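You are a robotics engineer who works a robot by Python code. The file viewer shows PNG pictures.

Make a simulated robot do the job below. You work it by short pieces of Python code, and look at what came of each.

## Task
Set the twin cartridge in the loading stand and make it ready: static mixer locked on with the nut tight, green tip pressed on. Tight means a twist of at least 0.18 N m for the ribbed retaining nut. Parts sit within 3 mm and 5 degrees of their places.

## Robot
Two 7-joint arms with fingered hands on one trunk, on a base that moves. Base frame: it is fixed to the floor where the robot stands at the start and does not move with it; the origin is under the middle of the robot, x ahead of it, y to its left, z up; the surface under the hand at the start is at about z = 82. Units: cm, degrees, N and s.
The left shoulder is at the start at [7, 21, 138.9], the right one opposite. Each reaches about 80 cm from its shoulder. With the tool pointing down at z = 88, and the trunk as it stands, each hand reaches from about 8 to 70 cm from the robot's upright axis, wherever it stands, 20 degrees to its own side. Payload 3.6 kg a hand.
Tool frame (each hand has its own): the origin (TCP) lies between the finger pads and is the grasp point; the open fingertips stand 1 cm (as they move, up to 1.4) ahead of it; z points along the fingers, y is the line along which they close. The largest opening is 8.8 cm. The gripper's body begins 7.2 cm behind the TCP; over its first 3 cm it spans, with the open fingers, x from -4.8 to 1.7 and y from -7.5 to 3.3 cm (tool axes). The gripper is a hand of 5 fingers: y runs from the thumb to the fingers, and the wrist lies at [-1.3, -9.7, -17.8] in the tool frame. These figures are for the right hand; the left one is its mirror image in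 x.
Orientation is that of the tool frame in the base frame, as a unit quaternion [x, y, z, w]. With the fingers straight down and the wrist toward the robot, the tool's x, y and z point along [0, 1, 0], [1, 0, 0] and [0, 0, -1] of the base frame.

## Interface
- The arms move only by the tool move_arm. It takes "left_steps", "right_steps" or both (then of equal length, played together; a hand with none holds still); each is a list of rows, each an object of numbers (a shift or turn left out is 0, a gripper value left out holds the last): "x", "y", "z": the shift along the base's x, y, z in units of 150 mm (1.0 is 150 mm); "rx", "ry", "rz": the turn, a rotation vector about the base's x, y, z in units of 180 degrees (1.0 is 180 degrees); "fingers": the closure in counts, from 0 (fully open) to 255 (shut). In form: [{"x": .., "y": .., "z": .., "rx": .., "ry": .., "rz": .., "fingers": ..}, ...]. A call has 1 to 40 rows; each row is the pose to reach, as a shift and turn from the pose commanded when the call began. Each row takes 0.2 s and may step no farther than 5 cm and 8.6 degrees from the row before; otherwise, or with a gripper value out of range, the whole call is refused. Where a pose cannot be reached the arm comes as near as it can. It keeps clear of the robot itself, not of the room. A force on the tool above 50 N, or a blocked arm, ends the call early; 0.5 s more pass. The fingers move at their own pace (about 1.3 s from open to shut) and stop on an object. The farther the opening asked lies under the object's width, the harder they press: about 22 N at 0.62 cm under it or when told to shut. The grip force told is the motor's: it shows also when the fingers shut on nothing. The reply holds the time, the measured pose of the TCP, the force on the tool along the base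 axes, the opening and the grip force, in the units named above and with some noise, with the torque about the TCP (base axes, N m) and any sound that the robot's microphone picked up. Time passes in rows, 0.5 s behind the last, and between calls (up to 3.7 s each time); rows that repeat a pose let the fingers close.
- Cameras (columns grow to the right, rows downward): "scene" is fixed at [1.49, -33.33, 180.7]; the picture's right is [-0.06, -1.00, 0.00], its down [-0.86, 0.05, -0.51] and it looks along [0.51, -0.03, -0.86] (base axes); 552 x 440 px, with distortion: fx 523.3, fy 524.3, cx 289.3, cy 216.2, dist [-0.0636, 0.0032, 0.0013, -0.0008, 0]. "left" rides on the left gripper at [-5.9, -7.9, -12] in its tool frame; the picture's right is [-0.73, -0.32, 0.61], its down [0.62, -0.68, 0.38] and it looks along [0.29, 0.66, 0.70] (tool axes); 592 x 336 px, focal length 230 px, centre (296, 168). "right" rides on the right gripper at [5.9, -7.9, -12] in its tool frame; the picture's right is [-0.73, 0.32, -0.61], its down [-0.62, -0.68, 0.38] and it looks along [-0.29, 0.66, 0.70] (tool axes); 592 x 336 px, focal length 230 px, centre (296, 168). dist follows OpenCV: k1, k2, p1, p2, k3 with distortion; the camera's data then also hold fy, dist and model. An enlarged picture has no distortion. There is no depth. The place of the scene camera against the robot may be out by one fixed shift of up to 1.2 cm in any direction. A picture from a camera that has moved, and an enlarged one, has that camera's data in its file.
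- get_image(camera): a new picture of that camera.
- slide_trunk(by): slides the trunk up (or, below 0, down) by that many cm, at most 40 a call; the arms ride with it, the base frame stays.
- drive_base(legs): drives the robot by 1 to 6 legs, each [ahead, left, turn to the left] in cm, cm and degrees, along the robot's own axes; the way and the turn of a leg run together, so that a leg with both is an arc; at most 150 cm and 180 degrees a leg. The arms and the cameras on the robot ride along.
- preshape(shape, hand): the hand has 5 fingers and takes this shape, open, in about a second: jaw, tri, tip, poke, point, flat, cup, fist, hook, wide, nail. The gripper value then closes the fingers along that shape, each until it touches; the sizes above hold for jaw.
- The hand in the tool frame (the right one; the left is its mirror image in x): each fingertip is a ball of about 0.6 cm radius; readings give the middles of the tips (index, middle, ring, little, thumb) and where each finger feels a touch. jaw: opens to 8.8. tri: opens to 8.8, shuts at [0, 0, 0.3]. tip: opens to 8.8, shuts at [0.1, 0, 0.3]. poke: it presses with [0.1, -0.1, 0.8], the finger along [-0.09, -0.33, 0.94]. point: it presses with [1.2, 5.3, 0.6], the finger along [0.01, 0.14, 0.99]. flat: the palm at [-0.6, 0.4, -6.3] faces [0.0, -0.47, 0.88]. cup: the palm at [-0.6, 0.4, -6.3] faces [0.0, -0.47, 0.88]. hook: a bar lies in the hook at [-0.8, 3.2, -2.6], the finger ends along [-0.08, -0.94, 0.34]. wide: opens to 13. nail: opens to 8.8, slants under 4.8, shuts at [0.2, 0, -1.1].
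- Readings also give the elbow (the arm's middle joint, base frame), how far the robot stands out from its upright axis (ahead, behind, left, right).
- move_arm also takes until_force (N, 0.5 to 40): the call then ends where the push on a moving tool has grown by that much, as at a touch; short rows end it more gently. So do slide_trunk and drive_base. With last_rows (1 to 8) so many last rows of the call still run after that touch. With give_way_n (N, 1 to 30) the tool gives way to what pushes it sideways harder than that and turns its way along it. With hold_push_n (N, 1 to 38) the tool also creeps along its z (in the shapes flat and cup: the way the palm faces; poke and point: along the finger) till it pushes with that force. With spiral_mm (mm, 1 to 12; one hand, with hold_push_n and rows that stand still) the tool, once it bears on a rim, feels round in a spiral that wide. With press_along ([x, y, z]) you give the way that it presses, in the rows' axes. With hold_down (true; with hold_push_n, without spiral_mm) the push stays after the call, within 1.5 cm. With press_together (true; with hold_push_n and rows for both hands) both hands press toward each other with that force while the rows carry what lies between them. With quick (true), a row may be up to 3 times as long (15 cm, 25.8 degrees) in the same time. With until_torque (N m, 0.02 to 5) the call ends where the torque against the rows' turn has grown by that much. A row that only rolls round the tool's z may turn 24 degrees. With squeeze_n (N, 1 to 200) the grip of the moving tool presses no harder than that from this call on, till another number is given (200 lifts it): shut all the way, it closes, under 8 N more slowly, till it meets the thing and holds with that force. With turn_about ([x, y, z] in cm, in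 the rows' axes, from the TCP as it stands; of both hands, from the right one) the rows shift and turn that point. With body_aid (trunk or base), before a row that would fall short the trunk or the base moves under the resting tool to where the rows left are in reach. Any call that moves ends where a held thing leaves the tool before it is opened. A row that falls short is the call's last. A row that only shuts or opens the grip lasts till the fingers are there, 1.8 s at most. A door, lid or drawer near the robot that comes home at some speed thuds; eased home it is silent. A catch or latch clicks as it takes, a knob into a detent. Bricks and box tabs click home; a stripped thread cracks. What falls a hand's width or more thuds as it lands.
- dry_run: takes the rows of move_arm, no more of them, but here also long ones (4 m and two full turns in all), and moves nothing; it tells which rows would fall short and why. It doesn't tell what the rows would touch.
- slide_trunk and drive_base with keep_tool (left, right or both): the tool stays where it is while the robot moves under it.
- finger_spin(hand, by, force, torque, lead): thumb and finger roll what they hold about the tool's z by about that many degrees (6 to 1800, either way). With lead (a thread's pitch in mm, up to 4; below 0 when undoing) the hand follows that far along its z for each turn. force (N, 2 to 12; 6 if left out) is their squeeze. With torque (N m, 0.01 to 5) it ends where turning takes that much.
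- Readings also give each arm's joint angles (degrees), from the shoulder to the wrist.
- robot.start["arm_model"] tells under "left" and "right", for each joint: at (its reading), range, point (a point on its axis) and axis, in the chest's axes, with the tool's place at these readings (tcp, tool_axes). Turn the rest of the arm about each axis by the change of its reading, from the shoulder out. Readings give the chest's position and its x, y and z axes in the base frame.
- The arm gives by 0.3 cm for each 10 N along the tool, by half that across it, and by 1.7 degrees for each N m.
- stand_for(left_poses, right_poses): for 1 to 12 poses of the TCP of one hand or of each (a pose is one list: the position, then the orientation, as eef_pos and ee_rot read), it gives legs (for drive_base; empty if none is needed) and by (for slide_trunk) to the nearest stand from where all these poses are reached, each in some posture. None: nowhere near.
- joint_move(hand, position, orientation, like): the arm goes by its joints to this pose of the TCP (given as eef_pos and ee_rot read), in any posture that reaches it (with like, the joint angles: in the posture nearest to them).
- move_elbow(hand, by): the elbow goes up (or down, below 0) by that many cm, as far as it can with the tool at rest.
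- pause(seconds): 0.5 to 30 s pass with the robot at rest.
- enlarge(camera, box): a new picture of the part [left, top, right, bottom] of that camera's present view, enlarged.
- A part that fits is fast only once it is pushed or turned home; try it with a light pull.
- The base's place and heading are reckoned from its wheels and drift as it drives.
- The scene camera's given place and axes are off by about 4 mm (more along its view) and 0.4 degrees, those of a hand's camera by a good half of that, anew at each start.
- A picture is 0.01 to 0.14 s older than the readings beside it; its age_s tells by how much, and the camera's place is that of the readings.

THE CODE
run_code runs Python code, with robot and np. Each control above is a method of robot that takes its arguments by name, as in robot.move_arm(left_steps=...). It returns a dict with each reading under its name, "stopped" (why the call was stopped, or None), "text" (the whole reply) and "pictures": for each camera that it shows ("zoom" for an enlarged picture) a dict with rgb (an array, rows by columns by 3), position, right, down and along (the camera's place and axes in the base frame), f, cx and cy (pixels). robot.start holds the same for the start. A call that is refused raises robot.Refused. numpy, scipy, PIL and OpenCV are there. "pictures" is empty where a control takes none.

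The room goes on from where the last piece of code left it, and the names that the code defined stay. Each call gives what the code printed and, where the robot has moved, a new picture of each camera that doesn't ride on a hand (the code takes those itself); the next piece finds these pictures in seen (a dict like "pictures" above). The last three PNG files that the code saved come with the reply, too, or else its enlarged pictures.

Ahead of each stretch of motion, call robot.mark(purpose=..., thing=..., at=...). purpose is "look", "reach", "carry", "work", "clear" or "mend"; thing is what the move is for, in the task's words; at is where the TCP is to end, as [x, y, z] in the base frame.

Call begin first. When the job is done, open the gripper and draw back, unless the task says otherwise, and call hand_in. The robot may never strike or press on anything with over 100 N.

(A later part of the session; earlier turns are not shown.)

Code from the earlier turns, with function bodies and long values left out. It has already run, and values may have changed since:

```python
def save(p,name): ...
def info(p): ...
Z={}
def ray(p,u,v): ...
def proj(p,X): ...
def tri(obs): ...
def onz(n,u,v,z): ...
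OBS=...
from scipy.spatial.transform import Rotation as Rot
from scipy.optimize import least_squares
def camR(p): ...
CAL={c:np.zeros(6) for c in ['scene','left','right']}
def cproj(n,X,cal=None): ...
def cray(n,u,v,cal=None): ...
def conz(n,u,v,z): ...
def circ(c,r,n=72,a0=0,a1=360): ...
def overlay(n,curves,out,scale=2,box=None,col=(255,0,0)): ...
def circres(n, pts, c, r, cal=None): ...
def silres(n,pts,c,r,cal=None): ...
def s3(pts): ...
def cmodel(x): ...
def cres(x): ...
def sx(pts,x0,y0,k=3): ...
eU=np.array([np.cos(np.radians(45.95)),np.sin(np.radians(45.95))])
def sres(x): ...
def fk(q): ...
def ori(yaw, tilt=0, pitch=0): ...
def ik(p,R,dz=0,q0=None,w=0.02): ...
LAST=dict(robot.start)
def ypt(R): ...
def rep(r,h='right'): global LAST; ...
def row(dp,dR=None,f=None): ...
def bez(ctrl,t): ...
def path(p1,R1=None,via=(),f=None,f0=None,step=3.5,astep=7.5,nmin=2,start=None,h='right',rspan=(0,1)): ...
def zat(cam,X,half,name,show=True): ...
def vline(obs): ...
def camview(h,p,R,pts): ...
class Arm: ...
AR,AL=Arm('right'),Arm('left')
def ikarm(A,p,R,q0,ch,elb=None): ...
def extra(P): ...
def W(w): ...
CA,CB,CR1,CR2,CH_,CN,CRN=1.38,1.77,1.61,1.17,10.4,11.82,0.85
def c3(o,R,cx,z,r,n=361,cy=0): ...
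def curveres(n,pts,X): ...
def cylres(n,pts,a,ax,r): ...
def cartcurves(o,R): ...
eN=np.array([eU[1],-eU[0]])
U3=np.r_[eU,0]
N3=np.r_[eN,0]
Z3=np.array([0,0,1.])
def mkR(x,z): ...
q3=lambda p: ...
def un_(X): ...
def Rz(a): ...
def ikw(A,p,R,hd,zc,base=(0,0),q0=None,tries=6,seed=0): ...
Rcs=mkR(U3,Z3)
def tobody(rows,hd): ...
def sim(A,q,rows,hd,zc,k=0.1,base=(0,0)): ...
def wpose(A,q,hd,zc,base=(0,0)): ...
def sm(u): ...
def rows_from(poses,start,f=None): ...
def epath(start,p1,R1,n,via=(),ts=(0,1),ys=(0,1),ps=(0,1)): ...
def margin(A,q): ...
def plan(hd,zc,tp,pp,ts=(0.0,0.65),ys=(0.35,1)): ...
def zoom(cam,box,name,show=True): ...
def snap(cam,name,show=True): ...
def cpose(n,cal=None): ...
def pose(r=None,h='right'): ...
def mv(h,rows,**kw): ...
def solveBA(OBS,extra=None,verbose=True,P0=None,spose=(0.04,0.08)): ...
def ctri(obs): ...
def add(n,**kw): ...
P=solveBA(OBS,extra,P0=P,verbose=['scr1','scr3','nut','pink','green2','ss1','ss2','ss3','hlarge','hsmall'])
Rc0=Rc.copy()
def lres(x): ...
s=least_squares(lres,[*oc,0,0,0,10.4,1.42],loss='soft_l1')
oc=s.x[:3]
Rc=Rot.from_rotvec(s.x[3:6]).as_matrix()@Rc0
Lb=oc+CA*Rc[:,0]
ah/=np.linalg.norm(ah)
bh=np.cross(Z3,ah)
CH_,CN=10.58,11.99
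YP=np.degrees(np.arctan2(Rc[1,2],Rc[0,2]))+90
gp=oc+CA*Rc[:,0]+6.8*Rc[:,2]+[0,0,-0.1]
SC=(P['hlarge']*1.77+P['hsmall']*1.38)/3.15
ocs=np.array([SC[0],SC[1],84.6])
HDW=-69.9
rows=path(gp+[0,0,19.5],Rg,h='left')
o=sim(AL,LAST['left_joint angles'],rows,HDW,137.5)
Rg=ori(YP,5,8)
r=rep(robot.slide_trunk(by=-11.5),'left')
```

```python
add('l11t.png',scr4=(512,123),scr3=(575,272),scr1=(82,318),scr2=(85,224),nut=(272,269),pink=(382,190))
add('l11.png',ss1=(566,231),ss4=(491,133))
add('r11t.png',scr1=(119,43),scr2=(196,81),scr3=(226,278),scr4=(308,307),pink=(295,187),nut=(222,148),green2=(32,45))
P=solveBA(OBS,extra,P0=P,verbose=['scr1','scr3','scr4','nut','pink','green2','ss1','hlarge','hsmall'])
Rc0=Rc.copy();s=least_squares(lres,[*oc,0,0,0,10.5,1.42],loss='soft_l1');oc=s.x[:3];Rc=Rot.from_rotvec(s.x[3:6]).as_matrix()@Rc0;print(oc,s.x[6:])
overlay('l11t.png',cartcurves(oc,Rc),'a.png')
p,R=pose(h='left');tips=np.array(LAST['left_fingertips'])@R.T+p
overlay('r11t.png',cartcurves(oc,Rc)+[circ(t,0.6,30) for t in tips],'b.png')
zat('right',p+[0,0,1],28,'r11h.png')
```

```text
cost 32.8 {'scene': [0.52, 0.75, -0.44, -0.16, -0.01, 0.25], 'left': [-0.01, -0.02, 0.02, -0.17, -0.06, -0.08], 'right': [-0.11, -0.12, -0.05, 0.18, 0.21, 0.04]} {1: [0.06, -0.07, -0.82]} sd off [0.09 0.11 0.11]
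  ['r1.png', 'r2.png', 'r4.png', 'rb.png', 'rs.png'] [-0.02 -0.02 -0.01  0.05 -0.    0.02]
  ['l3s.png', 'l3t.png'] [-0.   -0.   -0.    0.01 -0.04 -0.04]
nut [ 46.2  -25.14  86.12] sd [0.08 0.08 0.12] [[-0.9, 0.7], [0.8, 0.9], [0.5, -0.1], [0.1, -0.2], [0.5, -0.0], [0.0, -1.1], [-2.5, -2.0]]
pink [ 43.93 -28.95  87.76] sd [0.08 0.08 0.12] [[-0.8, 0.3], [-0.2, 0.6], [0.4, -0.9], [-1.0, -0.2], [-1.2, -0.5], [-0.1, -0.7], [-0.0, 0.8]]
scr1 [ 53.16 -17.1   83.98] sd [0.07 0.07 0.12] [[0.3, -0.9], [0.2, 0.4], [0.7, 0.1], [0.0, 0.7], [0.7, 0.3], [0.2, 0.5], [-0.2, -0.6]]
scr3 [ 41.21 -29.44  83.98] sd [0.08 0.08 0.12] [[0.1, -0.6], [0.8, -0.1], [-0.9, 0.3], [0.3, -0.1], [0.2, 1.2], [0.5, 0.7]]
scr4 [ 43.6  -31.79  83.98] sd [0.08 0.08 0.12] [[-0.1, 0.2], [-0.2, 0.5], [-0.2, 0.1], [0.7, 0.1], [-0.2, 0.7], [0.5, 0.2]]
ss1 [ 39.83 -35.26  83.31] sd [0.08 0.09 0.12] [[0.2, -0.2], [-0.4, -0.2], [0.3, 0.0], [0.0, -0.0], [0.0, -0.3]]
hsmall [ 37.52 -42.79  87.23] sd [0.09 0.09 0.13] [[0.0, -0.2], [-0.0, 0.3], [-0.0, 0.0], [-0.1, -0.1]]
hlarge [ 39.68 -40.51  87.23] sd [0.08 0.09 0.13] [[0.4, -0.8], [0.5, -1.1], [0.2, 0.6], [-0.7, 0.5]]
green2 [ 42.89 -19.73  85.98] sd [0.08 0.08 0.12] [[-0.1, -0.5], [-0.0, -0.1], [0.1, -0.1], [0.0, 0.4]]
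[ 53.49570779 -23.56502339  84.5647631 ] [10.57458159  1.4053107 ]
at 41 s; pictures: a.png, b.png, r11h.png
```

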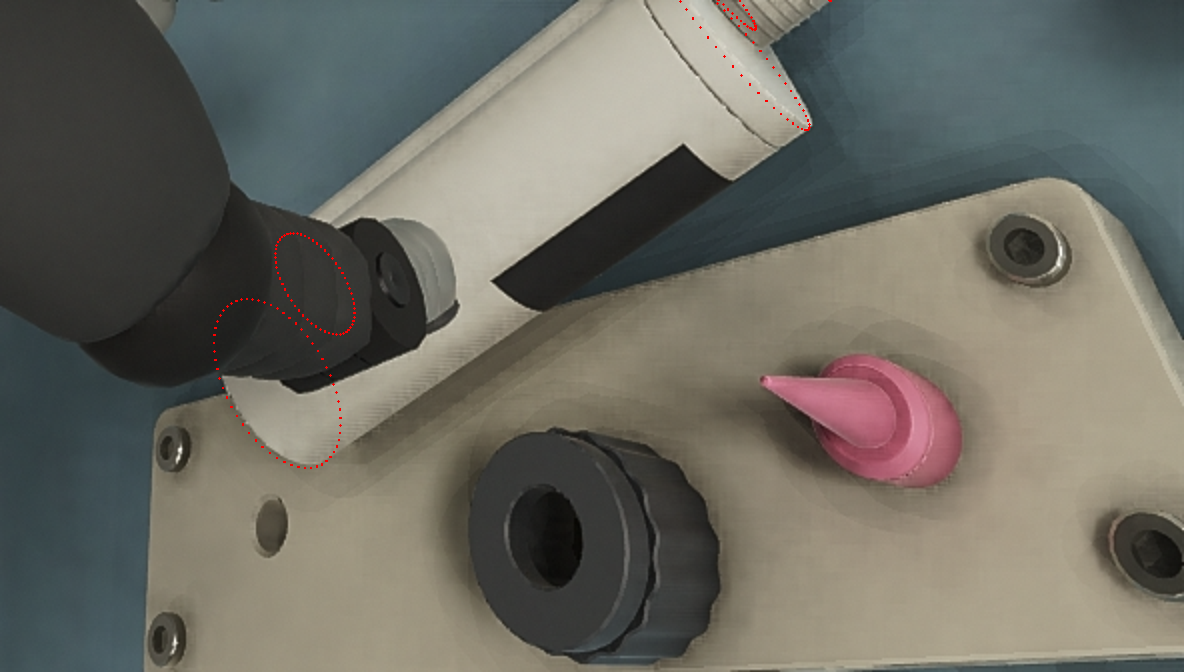

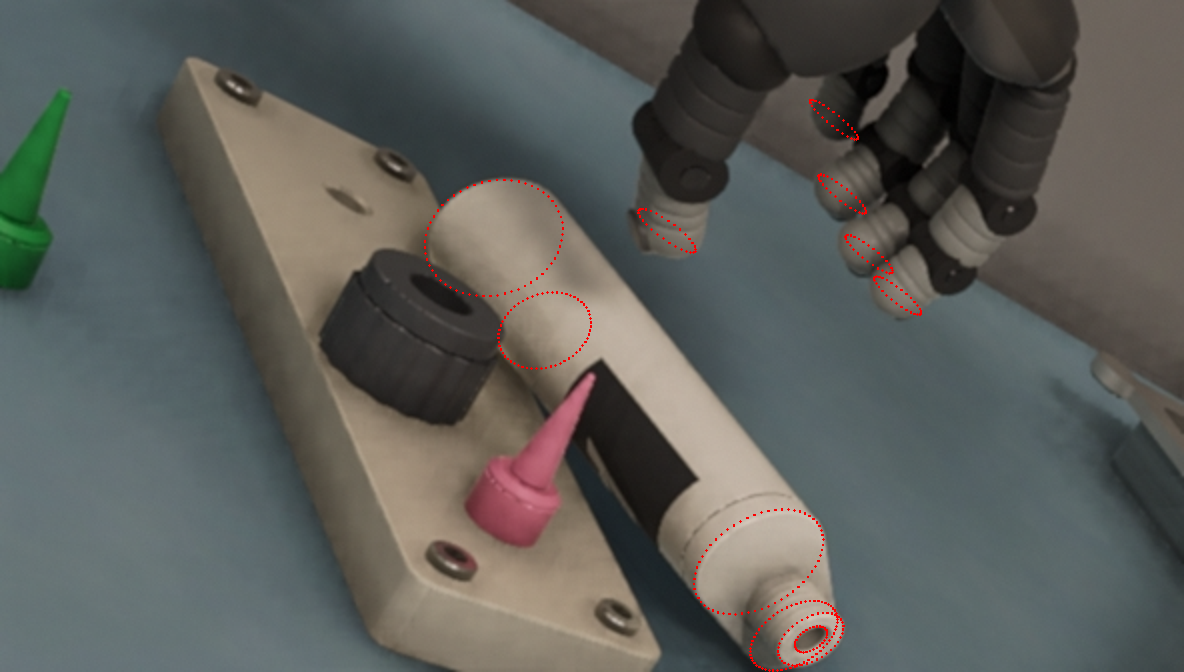

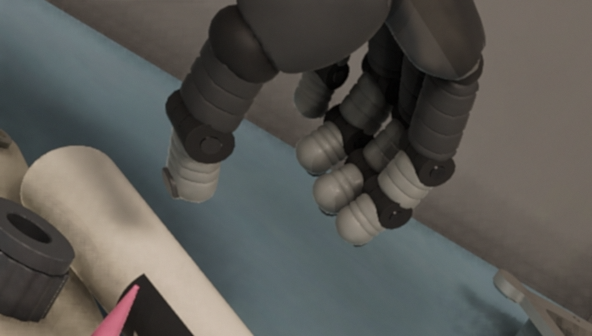

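```python
gp=oc+CA*Rc[:,0]+7.2*Rc[:,2]+[0,0,-0.1];print(gp)
r=mv('left',path(gp+[0,0,2.0],Rg,via=[gp+[0,0,4]],h='left',f=W(4.05),f0=W(4.6),step=1.5));print(r['left_fingertips'])
zat('left',[47.5,-27.5,86],70,'l12t.png');zat('right',gp+[0,0,1],28,'r12h.png')
```

```text
[ 49.29498981 -29.52947188  85.18844991]
t 41.9 stopped None pos [ 49.39751172 -29.54913633  87.        ] ypt [-26.22   5.16   7.74] F [0.4, -0.9, -0.1] T [-0.01, -0.02, 0.01] w 4.15 grip 0.1 q [-2.4, -1.1, 13.6, 114.7, -25.5, -74.2, 26.3]
    []
[[-0.5, 2.66, 0.29], [0.93, 2.74, 0.31], [2.29, 2.75, 0.06], [3.59, 2.9, -1.06], [0.0, -2.65, 0.16]]
at 42 s; pictures: scene, l12t.png, r12h.png
```

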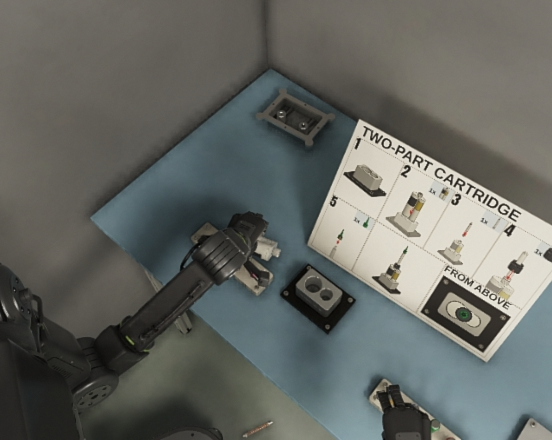

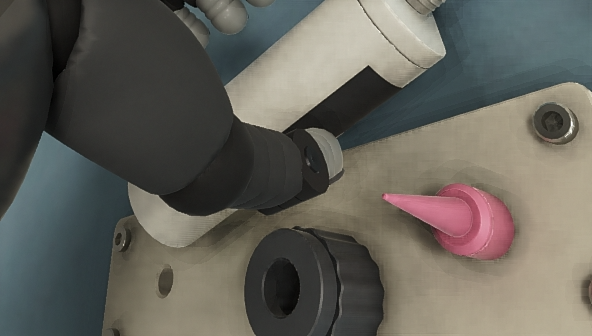

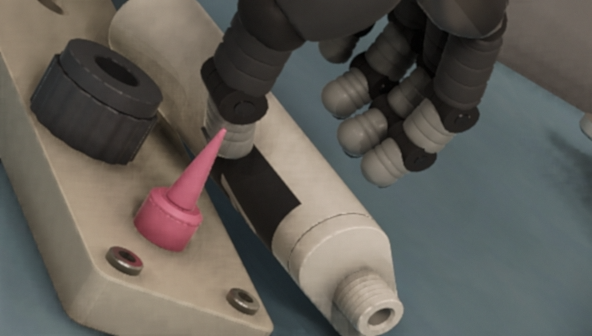

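```python
r=mv('left',path(gp+[0.05,0,0.03],None,h='left',step=0.6),until_force=3)
zat('left',[47.5,-27.5,86],80,'l13t.png');zat('right',gp+[0,0,0.5],28,'r13h.png')
p,R=pose(h='left')
Rins=Rcs@Rc.T@R;pins=ocs+Rcs@Rc.T@(p-oc);print(pins,ypt(Rins))
po=[(p+[0,0,z],R) for z in (1,2,3)]+epath((p+[0,0,3],R),pins+[0,0,8],Rins,34,via=[p+[0,0,12],pins+[2,4,10]],ts=(0,0.65),ys=(0.35,1))
rows=rows_from(po,(p,R));print(mv('left',rows,dry=True)['text'])
o=sim(AL,LAST['left_joint angles'],rows,HDW,126);print([round(margin(AL,x[0])) for x in o],np.round(o[-1][0]))
```

```text
t 43.3 stopped None pos [ 49.23709835 -29.57684106  85.34      ] ypt [-26.22   5.16   7.74] F [-1.2, 0.6, 0.1] T [-0.01, 0.02, 0.0] w 4.15 grip 0.0 q [-3.3, -1.5, 13.6, 112.2, -26.1, -71.0, 27.9]
    []
[ 39.76488585 -40.53242584  91.86733813] [-90.31 -85.86   2.24]
every row is in reach
left fingertips at the last pose, as now bent (base frame): [[40.2, -42.5, 100.4], [40.3, -42.5, 99.0], [40.7, -42.5, 97.6], [41.8, -42.7, 96.4], [40.1, -37.1, 99.8]]
[9, 7, 6, 7, 7, 7, 8, 8, 8, 9, 10, 12, 15, 18, 19, 19, 21, 22, 25, 27, 30, 33, 36, 33, 29, 26, 23, 20, 17, 14, 12, 10, 8, 7, 6, 6, 6] [ 23.  38. -14.  66. 128. -75.  -6.]
at 43 s; pictures: scene, l13t.png, r13h.png
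```

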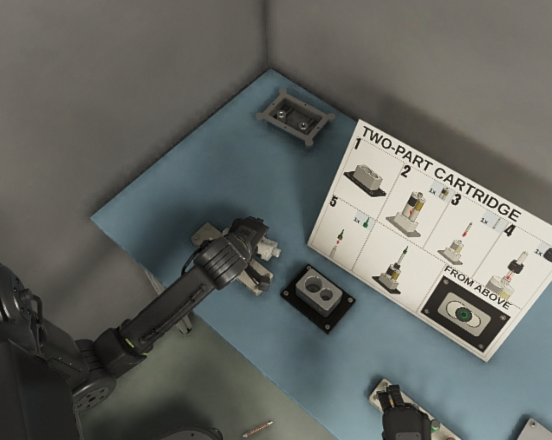

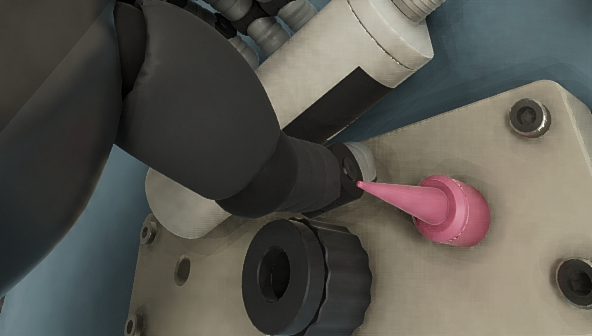

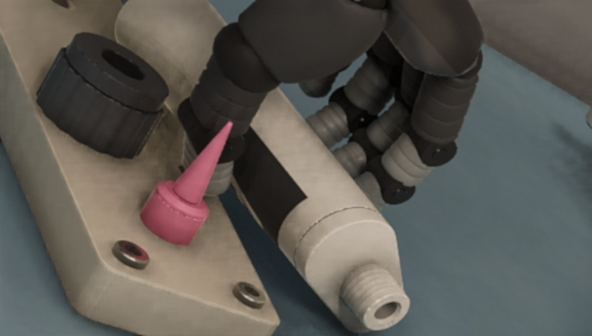

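```python
d=np.array([0.05,0,-0.28])
r=mv('left',[row(d),row(d,f=W(3.5)),row(d,f=W(2.9)),row(d,f=W(2.0)),row(d,f=W(2.0)),row(d)],squeeze_n=11);print(r['left_fingertips'])
zat('left',[47.5,-27.5,86],80,'l14t.png');zat('right',gp+[0,0,0.5],28,'r14h.png')
overlay('r14h.png',cartcurves(oc,Rc),'a.png')
```

```text
t 44.8 stopped None pos [ 49.29881133 -29.45771295  85.13      ] ypt [-26.22   5.16   7.74] F [1.5, -0.1, 0.6] T [-0.02, 0.0, -0.02] w 2.96 grip 11.3 q [-3.4, -1.5, 13.6, 111.8, -26.1, -70.5, 28.0]
    ['left_mean force: [0.09, -0.1, 0.76]', 'left_touch: [[-0.67, 1.89, 0.33], [0.93, 1.78, 0.22], [2.3, 1.71, 0.06], [3.64, 1.31, -0.82], [0.03, -1.33, 0.08]]']
[[-0.48, 2.03, 0.27], [0.86, 2.11, 0.37], [2.25, 2.22, 0.04], [3.63, 1.81, -0.95], [-0.06, -1.73, 0.23]]
at 45 s; pictures: scene, l14t.png, r14h.png, a.png
```

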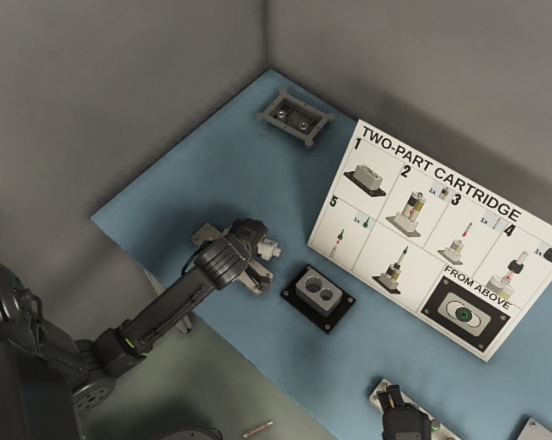

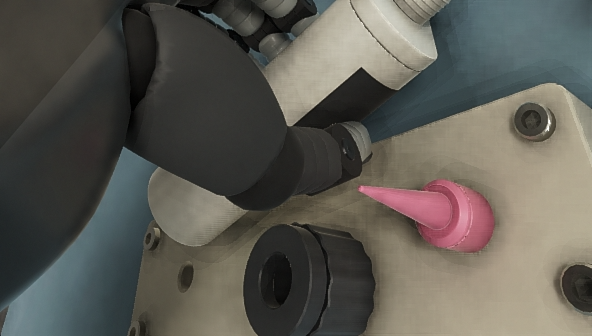

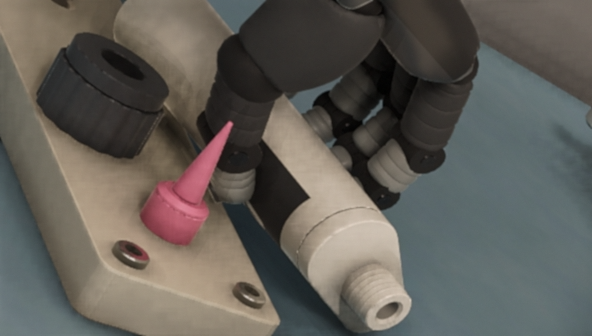

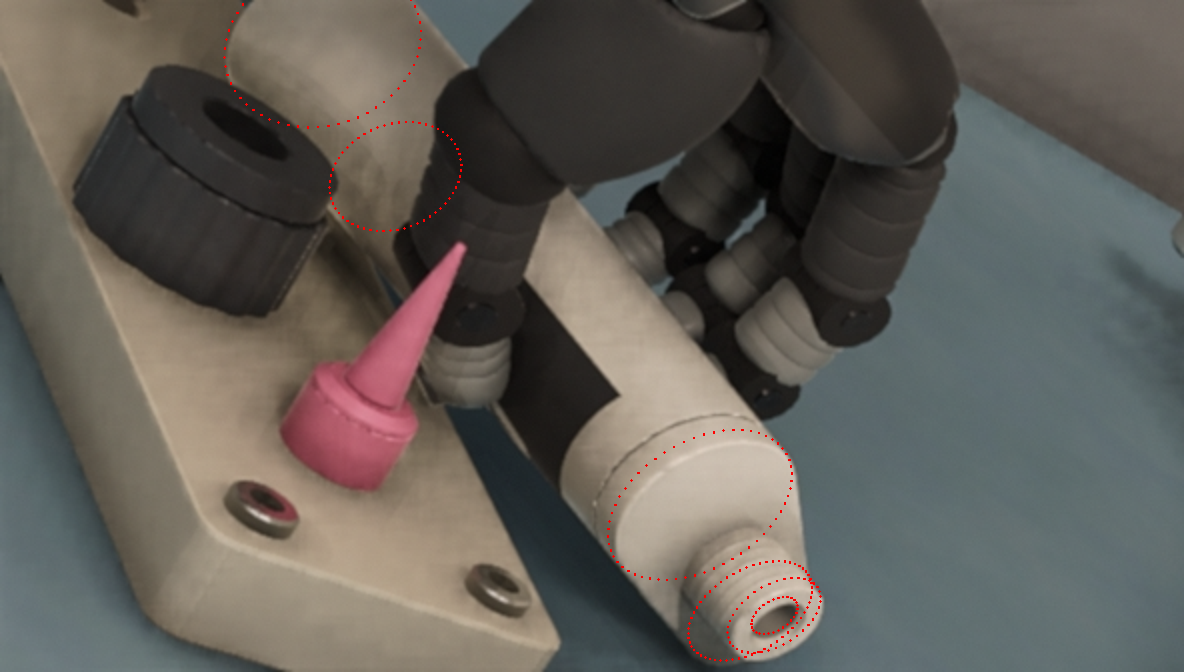

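```python
r=mv('left',[row([0,0,z]) for z in (0.15,0.45,0.8,1.0)]);print(r['left_fingertips'])
p=pose(h='left')[0]
zoom('left',[215,135,465,300],'l15a.png');zoom('right',[90,40,190,100],'r15a.png',show=False)
r=rep(robot.pause(seconds=3),'left');print(r['left_fingertips'],r.get('left_touch'),r['left_mean force'])
zoom('left',[215,135,465,300],'l15b.png');zat('right',gp+[0,0,0.5],28,'r15h.png')
a=Z['l15a.png']['rgb'].astype(float).mean(2);b=Z['l15b.png']['rgb'].astype(float).mean(2);print('mean diff',np.abs(a-b).mean(),np.abs(a-b).max())
```

```text
t 46.0 stopped None pos [ 49.47764677 -29.54028344  85.82      ] ypt [-26.24   4.63   7.94] F [0.4, 0.4, -1.4] T [-0.05, 0.05, -0.03] w 2.95 grip 10.9 q [-3.1, -1.3, 13.9, 113.2, -25.3, -71.7, 27.2]
    ['left_touch: [[-0.55, 1.77, 0.31], [0.9, 1.68, 0.15], [2.27, 1.78, 0.11], -, [-0.13, -1.38, 0.09]]']
[[-0.48, 2.08, 0.21], [0.86, 2.11, 0.37], [2.25, 2.22, 0.04], [3.62, 1.75, -0.93], [-0.06, -1.73, 0.23]]
t 49.0 stopped None pos [ 49.46750453 -29.55013916  85.83      ] ypt [-26.24   4.63   7.94] F [0.3, -0.2, -1.9] T [-0.03, 0.03, 0.01] w 2.94 grip 10.8 q [-3.1, -1.3, 13.9, 113.2, -25.3, -71.7, 27.2]
[[-0.52, 2.02, 0.27], [0.86, 2.11, 0.37], [2.25, 2.22, 0.04], [3.62, 1.75, -0.93], [0.05, -1.73, 0.14]] [[-0.65, 1.83, 0.32], [0.88, 1.65, 0.22], [2.23, 1.71, 0.13], [3.58, 1.28, -0.78], [-0.02, -1.37, 0.1]] [0.04, 0.11, -1.69]
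mean diff 1.8834509732947233 156.0
at 49 s; pictures: scene, l15a.png, l15b.png, r15h.png
```

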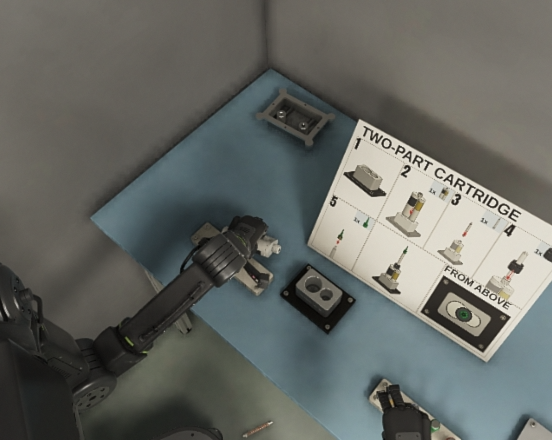

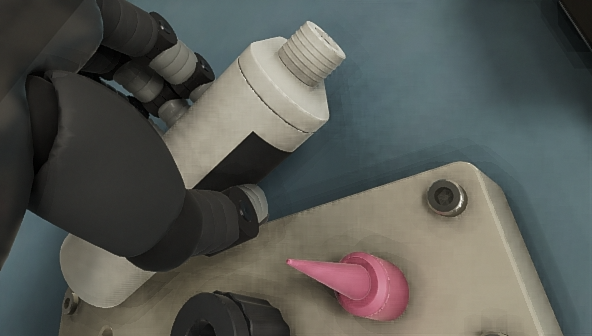

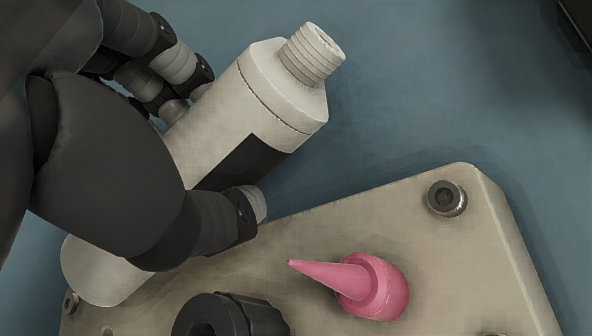

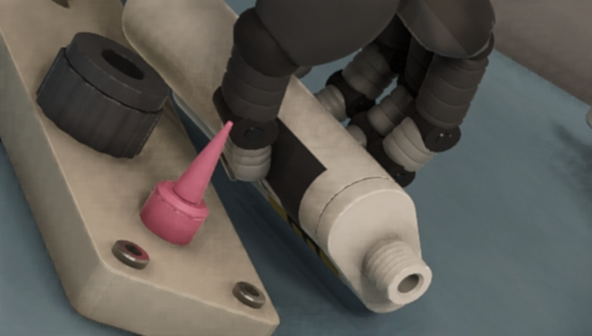

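```python
pg=np.array([49.30,-29.46,85.13]);Rg_=ori(-26.22,5.16,7.74)
oc_t=Rg_.T@(oc-pg);Rc_t=Rg_.T@Rc
def tool_for(o,Rw):
    R=Rw@Rc_t.T;return o-R@oc_t,R
sTL=P['sheetTL'];sBL=conz('r3.png',100,112,82.5);sBR=conz('s3.png',290,98,82.5)
sa=(sBR-sBL)/np.linalg.norm(sBR-sBL);sb=sTL-sBL;sb-=sa*(sb@sa);sH=np.linalg.norm(sb);sb/=sH;sW=np.linalg.norm(sBR-sBL)
def boxd(X,u0,u1,n0,n1,z1):
    q=np.stack([(X[:,:2]-SC[:2])@eU,(X[:,:2]-SC[:2])@eN,X[:,2]],1)
    d=np.stack([np.maximum(u0-q[:,0],q[:,0]-u1),np.maximum(n0-q[:,1],q[:,1]-n1),q[:,2]-z1],1)
    return np.linalg.norm(np.maximum(d,0),axis=1)+np.minimum(d.max(1),0)
def cyld(X,c,r,z1):
    d=np.stack([np.linalg.norm(X[:,:2]-c[:2],axis=1)-r,X[:,2]-z1],1);return np.linalg.norm(np.maximum(d,0),axis=1)+np.minimum(d.max(1),0)
def sheetd(X):
    a=np.clip((X-sBL)@sa,0,sW);b=np.clip((X-sBL)@sb,0,sH);return np.linalg.norm(X-sBL-a[:,None]*sa-b[:,None]*sb,axis=1)
def obst(X):
    return dict(table=boxd(X,-90,49.7,-17.9,42,82.1),tray=boxd(X,9.5,28.5,-7.6,-2.3,84),nut=cyld(X,P['nut'],1.4,86.15),pink=cyld(X,P['pink'],0.5,87.8),green=cyld(X,P['green2'],0.6,86),stand=boxd(X,-4,4,-2.6,2.6,87.25),sheet=sheetd(X),wall=48.7-X[:,:2]@eU)
def handpts(h,w=3):
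    s=-1 if h=='left' else 1;L=[([5.9,-7.9,-12],2.0),([-1.3,-9.7,-17.8],5.5),([-1.3,-6.4,-13.4],4.5),([-1.4,-3,-9],3.4),([0,-w/2-0.6,0.3],0.65),([0,-w/2-1.45,-0.9],0.8),([0,-w/2-1.5,-4],1.0),([0.5,-3,-6],1.7)]
    for x,z in ((0.5,0),(-0.9,0),(-2.3,-0.2),(-3.6,-1.2)): L+=[([x,w/2+0.6,0.3+z],0.62),([x,w/2+1.7,-0.7+z],0.7),([x*1.1+0.4,w/2+2.6,-2.6+z*.7],0.8),([x*1.1+0.4,2.4,-6.5],1.0)]
    return np.array([l[0] for l in L])*[s,1,1],np.array([l[1] for l in L])
def clear(poses,pts,rad,skip=()):
    out={}
    for i,(p,R) in enumerate(poses):
        for k,d in obst(pts@R.T+p).items():
            if k in skip: continue
            m=(d-rad).min()
            if k not in out or m<out[k][0]: out[k]=(round(float(m),1),i,int((d-rad).argmin()))
    return out
cp=np.vstack([c3(oc_t,Rc_t,cx,z,r,13) for cx,r in ((CA,CR1),(-CB,CR2)) for z in np.linspace(0,CH_,6)])
p,R=pose(h='left')
pins,Rins=tool_for(np.array([SC[0],SC[1],92.6]),Rcs);print(pins,ypt(Rins))
def slerp_path(start,p1,R1,n,via,ts,ys):
    # tilt about the closing axis first, yaw about the vertical later
    p0,R0_=start;D=R1@R0_.T
    from scipy.optimize import least_squares as ls
    up1=R0_@R1.T@Z3;axis=np.cross(up1,Z3);ang=np.arctan2(np.linalg.norm(axis),up1@Z3);axis/=np.linalg.norm(axis)
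    yaw=Rot.from_matrix(D@Rot.from_rotvec(axis*ang).as_matrix().T).as_rotvec()[2];out=[]
    for i in range(1,n+1):
        u=i/n;g=lambda s:sm((u-s[0])/(s[1]-s[0]))
        out.append((bez([p0,*via,p1],g((0,1))),Rz(np.degrees(yaw)*g(ys))@Rot.from_rotvec(axis*ang*g(ts)).as_matrix()@R0_))
    return out
po=slerp_path((p,R),pins,Rins,40,[p+[0,0,9],p+[3,-2,14],pins+[4,3,1]],(0.2,0.75),(0.45,1))
rows=rows_from(po,(p,R));print(mv('left',rows,dry=True)['text'])
o=sim(AL,LAST['left_joint angles'],rows,HDW,126);print([round(margin(AL,x[0])) for x in o],np.round(o[-1][0]),max(un_(x[1][3])[0] for x in o))
print('hand',clear(po[8:],*handpts('left')));print('cart',clear(po[8:],cp,0))
print('steps',max(np.linalg.norm(a[0]-b[0]) for a,b in zip(po,po[1:])),max(np.degrees(Rot.from_matrix(a[1]@b[1].T).magnitude()) for a,b in zip(po,po[1:])))
print('at depth',clear([tool_for(np.array([SC[0],SC[1],z]),Rcs) for z in (84.8,)],*handpts('left')))
```

```text
[ 39.55320777 -40.51484895  99.73852861] [-90.35 -85.86   2.28]
every row is in reach
left fingertips at the last pose, as now bent (base frame): [[39.7, -41.9, 100.5], [39.9, -42.0, 99.1], [40.3, -42.1, 97.7], [41.3, -41.5, 96.5], [39.7, -38.1, 99.9]]
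[10, 9, 9, 9, 8, 7, 7, 6, 5, 4, 4, 3, 3, 2, 3, 3, 5, 8, 12, 16, 19, 22, 24, 28, 31, 31, 29, 26, 23, 21, 18, 16, 14, 12, 10, 8, 7, 6, 6, 6] [ 22.  38. -13.  67. 128. -75.  -6.] 30.1
hand {'table': (6.7, 0, 4), 'tray': (4.8, 0, 4), 'nut': (3.6, 0, 4), 'pink': (2.9, 0, 5), 'green': (9.3, 0, 5), 'stand': (8.3, 31, 20), 'sheet': (7.6, 31, 23), 'wall': (21.0, 18, 1)}
cart {'table': (5.0, 0, 82), 'tray': (3.7, 0, 81), 'nut': (4.0, 0, 29), 'pink': (4.0, 0, 54), 'green': (9.3, 0, 15), 'stand': (5.3, 18, 82), 'sheet': (7.3, 0, 149), 'wall': (27.7, 0, 85)}
steps 0.8808588604228365 6.370152513558795
at depth {'table': (4.3, 0, 1), 'tray': (5.5, 0, 1), 'nut': (6.3, 0, 2), 'pink': (5.8, 0, 2), 'green': (12.5, 0, 1), 'stand': (0.5, 0, 20), 'sheet': (3.7, 0, 23), 'wall': (25.2, 0, 1)}
at 49 s; pictures: scene
```

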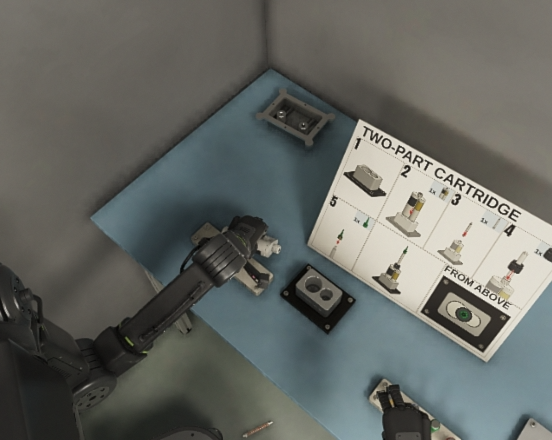

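```python
robot.mark(purpose='carry',thing='twin cartridge',at=[39.6,-40.5,92.0])
r=mv('left',rows);print(r['left_fingertips'],r['left_elbow'])
if r['stopped'] is None and r['left_finger_force']>5:
    zat('right',[SC[0],SC[1],97],50,'r16.png',show=False)
    print(pose(h='left')[0]+pose(h='left')[1]@oc_t)
    r=rep(robot.slide_trunk(by=-3.7),'left');print(r['left_fingertips'],r.get('left_touch'))
zat('right',[SC[0],SC[1],93],55,'r17.png');zat('scene',[SC[0],SC[1],93],40,'s17.png');snap('left','l17.png')
```

```text
t 58.1 stopped None pos [ 39.47748737 -40.64815957  99.99      ] ypt [-90.48 -85.7    2.5 ] F [0.4, -0.6, -1.6] T [0.0, -0.05, 0.0] w 2.94 grip 10.6 q [21.0, 33.9, -6.6, 67.8, 120.8, -78.0, -3.3]
    ['left_touch: [[-0.54, 1.75, 0.32], [0.88, 1.76, 0.18], [2.13, 1.76, 0.05], [3.61, 1.37, -0.86], [-0.06, -1.33, 0.12]]']
[[-0.44, 2.08, 0.25], [0.86, 2.11, 0.37], [2.25, 2.22, 0.04], [3.62, 1.75, -0.93], [-0.02, -1.83, 0.09]] [42.17, -4.35, 103.13]
[ 38.69522187 -41.6861526   92.84963327]
t 59.2 stopped None pos [ 39.50834386 -40.58859551  96.36      ] ypt [-90.48 -85.7    2.5 ] F [-0.3, -1.0, -2.2] T [0.04, -0.02, 0.03] w 2.94 grip 11.1 q [20.9, 34.2, -7.0, 67.9, 121.3, -77.7, -3.5]
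[[-0.55, 2.06, 0.3], [0.86, 2.11, 0.37], [2.25, 2.22, 0.04], [3.62, 1.75, -0.93], [-0.02, -1.83, 0.09]] [[-0.49, 1.83, 0.28], [0.96, 1.72, 0.1], [2.3, 1.73, 0.06], [3.63, 1.28, -0.81], [-0.02, -1.39, 0.08]]
at 59 s; pictures: scene, r17.png, s17.png, l17.png
```

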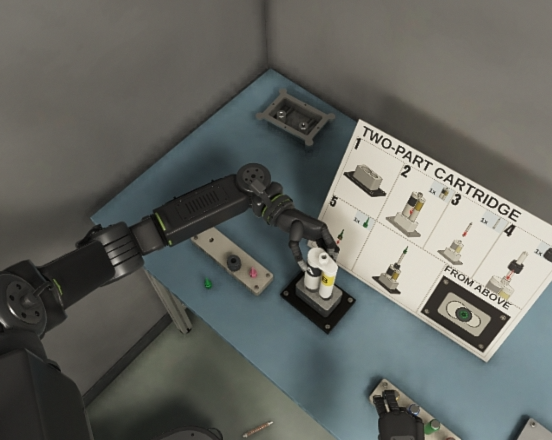

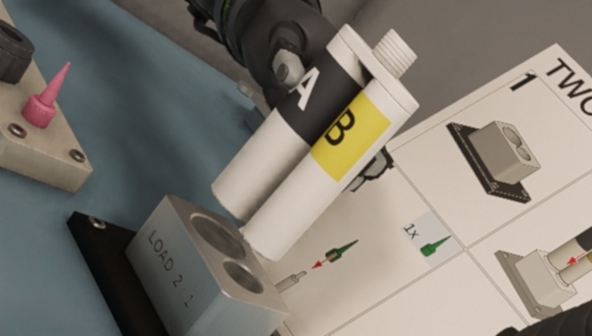

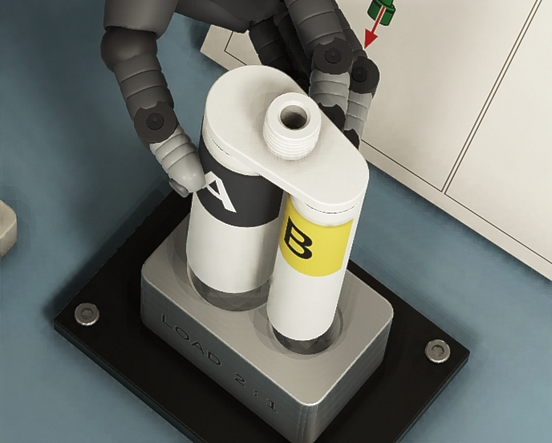

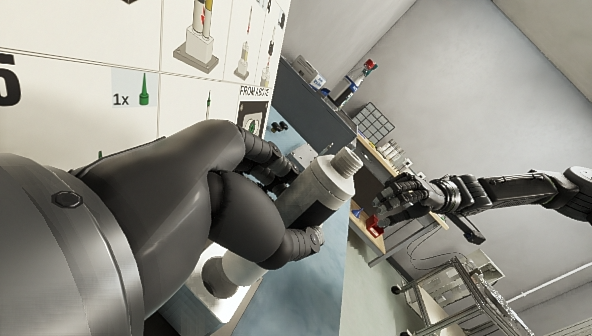

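```python
p,R=pose(h='left');o_=p+R@oc_t;R_=R@Rc_t
zat('right',[SC[0],SC[1],88],30,'r17b.png',show=False);zat('right',[SC[0],SC[1],98],30,'r17t.png',show=False);zat('left',o_,45,'l17b.png',show=False);zat('left',o_+[0,0,10.5],45,'l17t.png',show=False);zat('scene',[SC[0],SC[1],92],35,'s17b.png',show=False)
def standcurves():
    return [circ(P['hlarge'],1.76,60),circ(P['hsmall'],1.31,50)]
overlay('r17b.png',cartcurves(o_,R_)+standcurves(),'a.png');overlay('l17b.png',cartcurves(o_,R_)+standcurves(),'b.png');overlay('s17b.png',cartcurves(o_,R_)+standcurves(),'c.png')
```

```text
at 59 s; pictures: a.png, b.png, c.png
```

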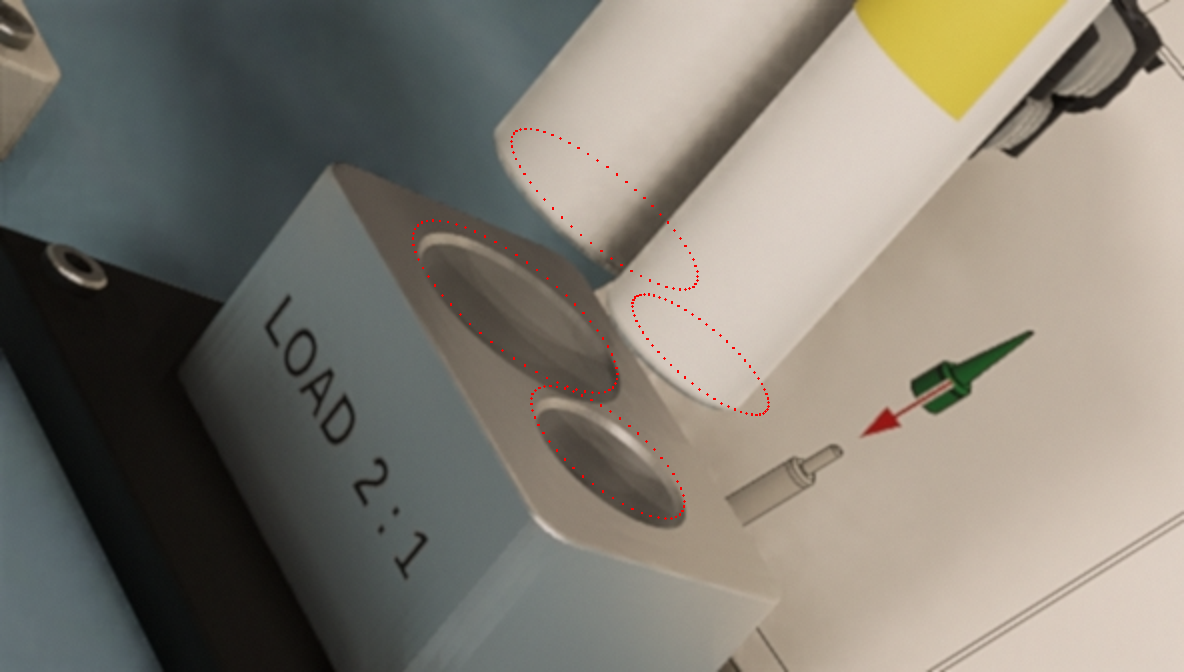

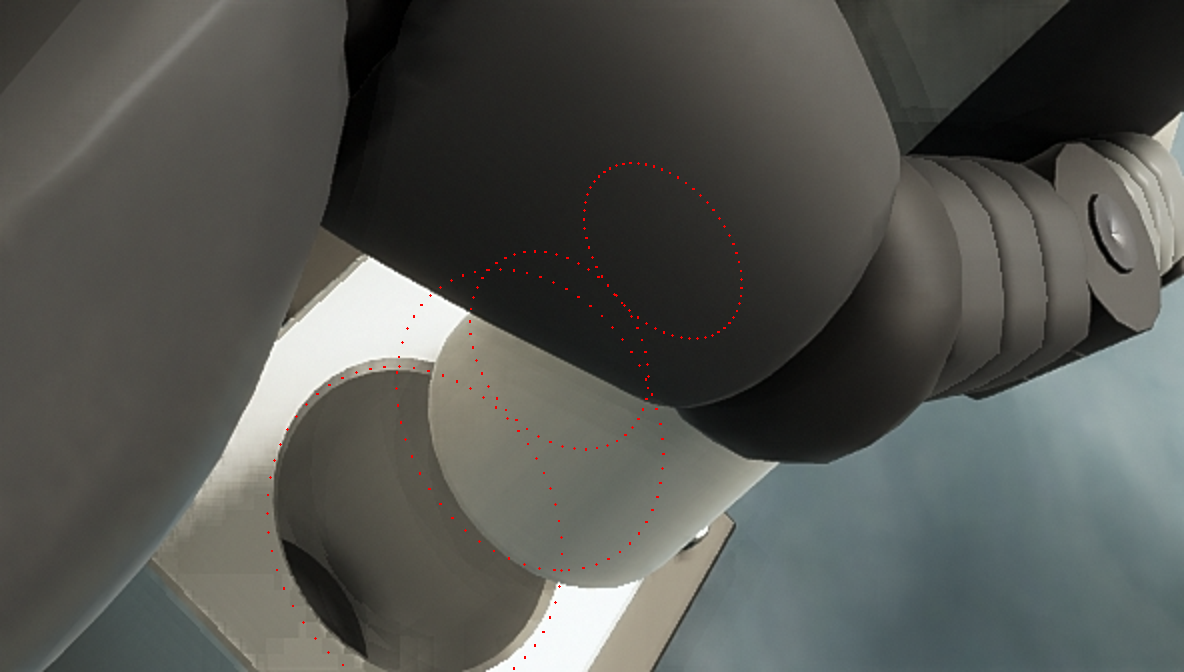

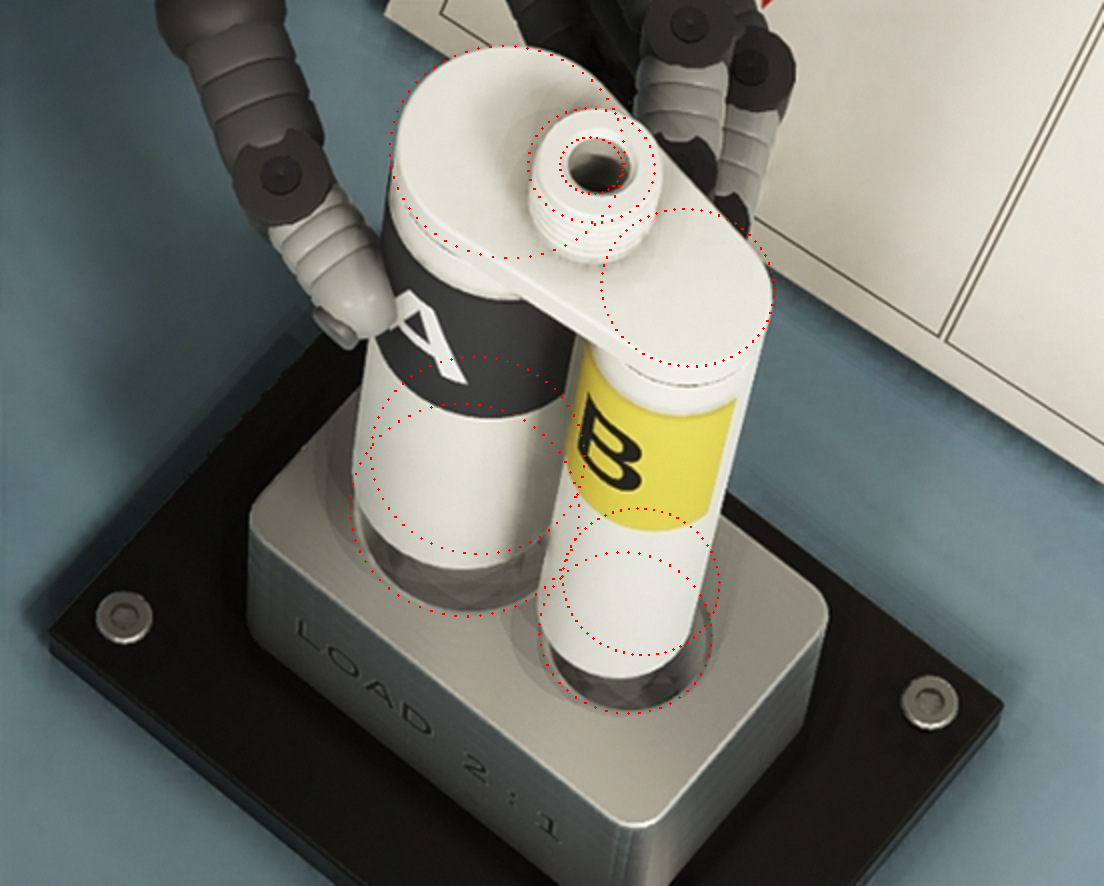

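```python
from scipy.ndimage import map_coordinates,gaussian_filter
def h2(pts): return sx(pts,0,0,2)
def snapedge(n,pts,X=None,line=None,rng=3.0):
    # move picked points to the strongest edge along the curve's normal
    im=np.asarray(Z[n]['rgb'],float);im=np.stack([gaussian_filter(im[...,c],0.8) for c in range(3)],-1);out=[]
    uv=cproj(n,X)
    for q in pts:
        i=min(np.argmin(np.linalg.norm(uv-q,axis=1)),len(uv)-2);t=uv[i+1]-uv[i];t/=np.linalg.norm(t);nn=np.array([t[1],-t[0]])
        s_=np.arange(-rng,rng+.01,0.1);prof=0
        for a in (-2,-1,0,1,2):
            xy=np.array(q)+s_[:,None]*nn+a*t
            prof=prof+np.stack([map_coordinates(im[...,c],[xy[:,1],xy[:,0]],order=3,mode='nearest') for c in range(3)],1)
        g=np.linalg.norm(np.gradient(prof,axis=0),axis=1);out.append(np.array(q)+s_[g.argmax()]*nn)
    return out
class Adj:
    # temporary per-camera pose tweak
    def __init__(s,d): s.d=d
    def __enter__(s): s.old={c:CAL[c].copy() for c in s.d};[CAL.__setitem__(c,CAL[c]+v) for c,v in s.d.items()]
    def __exit__(s,*a): CAL.update(s.old)
def axl(o,R,cx,z0=0,z1=10.5): return np.linspace(o+R@[cx,0,z0],o+R@[cx,0,z1],50)
# picks (2x coordinates)
PK=[('r17b.png','cyl',CA,CR1,[(520,98),(560,48),(590,12)]),('r17b.png','cyl',-CB,CR2,[(765,385),(850,293),(950,183),(1060,60)]),
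    ('r17b.png','circ',(CA,0.0,CR1-0.1),None,[(525,201),(560,236),(595,262)]),('r17b.png','circ',(-CB,0.0,CR2-0.1),None,[(640,353),(675,385),(705,404)]),
    ('l17b.png','circ',(CA,0.1,CR1),None,[(430,400),(442,470),(490,540),(590,587)]),('l17b.png','cyl',CA,CR1,[(690,537),(760,480)]),
    ('s17b.png','circ',(CA,0.1,CR1),None,[(380,534),(420,561),(470,569),(520,548)]),('s17b.png','circ',(-CB,0.1,CR2),None,[(565,659),(615,678),(665,664),(688,634)]),
    ('s17b.png','cyl',CA,CR1,[(383,225),(362,395)]),('s17b.png','cyl',-CB,CR2,[(756,370),(735,455),(705,565)]),
    ('s17b.png','circ',(CA,CH_-0.05,CR1),None,[(400,125),(440,66),(510,45),(565,60)]),('s17b.png','circ',(-CB,CH_-0.05,CR2),None,[(765,262),(773,300)])]
RIM=[('r17b.png','hlarge',1.76,[(430,235),(470,237),(530,270),(590,335),(620,385),(600,403),(520,372),(450,305)]),('r17b.png','hsmall',1.31,[(545,398),(600,409),(650,450),(686,510),(665,528),(600,503),(555,460)]),
     ('l17b.png','hlarge',1.76,[(300,402),(345,367),(400,358),(272,490),(500,662),(550,610)])]
PTS=[('s17b.png','ss1',(124,617)),('s17b.png','ss3',(930,702)),('r17b.png','ss1',(77,266))]
def fitcart(PK,RIM,PTS,o_,R_,extra_pts=(),prior=None):
    def res(x,PKs,RIMs):
        o=x[:3];R=Rot.from_rotvec(np.radians(x[3:6])).as_matrix()@R_;d={c:x[6+6*i:12+6*i] for i,c in enumerate(['scene','left','right'])};r=[]
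        with Adj(d):
            for n,kind,a,b,pts in PKs:
                r.append(cylres(n,pts,o+R@[a,0,5],R[:,2],b) if kind=='cyl' else curveres(n,pts,c3(o,R,*a)))
            for n,k,rad,pts in RIMs: r.append(curveres(n,pts,circ(P[k],rad,361)))
            for n,k,uv in PTS: r.append(cproj(n,P[k])-h2([uv])[0])
            for n,X,uv in extra_pts: r.append(cproj(n,o+R@X)-uv)
        for c,v in d.items(): r+= [v[:3]/(0.03 if c=='scene' else 0.07),v[3:]/(0.03 if c=='scene' else 0.15)]
        return np.concatenate(r)
    PKs=[(n,k,a,b,h2(p)) for n,k,a,b,p in PK];RIMs=[(n,k,r,h2(p)) for n,k,r,p in RIM]
    s=least_squares(res,np.r_[o_,np.zeros(21)],args=(PKs,RIMs),loss='soft_l1')
    o=s.x[:3];R=Rot.from_rotvec(np.radians(s.x[3:6])).as_matrix()@R_
    PKs=[(n,k,a,b,snapedge(n,p,axl(o,R,a) if k=='cyl' else c3(o,R,*a),rng=1.5)) for n,k,a,b,p in PKs]
    s=least_squares(res,s.x,args=(PKs,RIMs),loss='soft_l1')
    o=s.x[:3];R=Rot.from_rotvec(np.radians(s.x[3:6])).as_matrix()@R_
    sd=np.sqrt(np.diag(np.linalg.inv(s.jac.T@s.jac)))[:6]
    print(np.round(s.fun[:-18],1));print('adj',np.round(s.x[6:],2));print('foot u,n,z',un_(o),'rot err about u,n,z',np.round(np.degrees(np.stack([U3,N3,Z3])@Rot.from_matrix(R@Rcs.T).as_rotvec()),2),'sd',np.round(sd,2))
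    return o,R,{c:s.x[6+6*i:12+6*i] for i,c in enumerate(['scene','left','right'])}
SC=(P['hlarge']*1.77+P['hsmall']*1.38)/3.15
o1,R1_,adj=fitcart(PK,RIM,PTS,o_-0.35*N3,R_,extra_pts=[('s17b.png',np.array([0,0,CN]),h2([(598,166)])[0])])
with Adj(adj):
    overlay('r17t.png',cartcurves(o1,R1_),'a.png');overlay('l17t.png',cartcurves(o1,R1_),'b.png');overlay('r17b.png',cartcurves(o1,R1_)+standcurves(),'c.png')
```

```text
[-0.2 -0.   0.   0.4  0.5 -0.  -0.8 -1.4 -1.4 -1.7  0.9  1.1  1.5  0.4
 -0.1 -0.4  0.2  0.4  0.4  0.5  0.2  0.1  0.4 -0.  -0.  -0.   0.   0.7
 -0.3 -0.1 -0.1 -0.1  0.8  0.  -0.1 -1.2  0.   0.1  1.4 -1.1 -1.4  2.1
  0.   0.1 -0.3  2.2  0.3 -2.  -0.8  0.4  0.2 -2.1 -1.5 -0.7 -0.3  0.7
  0.9  2.7  0.1  0.7 -0.3  0.3 -0.9  0.  -0.1 -0.5 -1.3]
adj [-0.01 -0.    0.    0.01 -0.   -0.01 -0.01  0.04 -0.04 -0.12 -0.02 -0.07
 -0.   -0.03 -0.02  0.13 -0.07  0.13]
foot u,n,z [-2.000e-02 -4.100e-01  8.928e+01] rot err about u,n,z [ 2.52  0.53 -2.49] sd [0.02 0.02 0.02 0.11 0.16 0.36]
at 59 s; pictures: a.png, b.png, c.png
```

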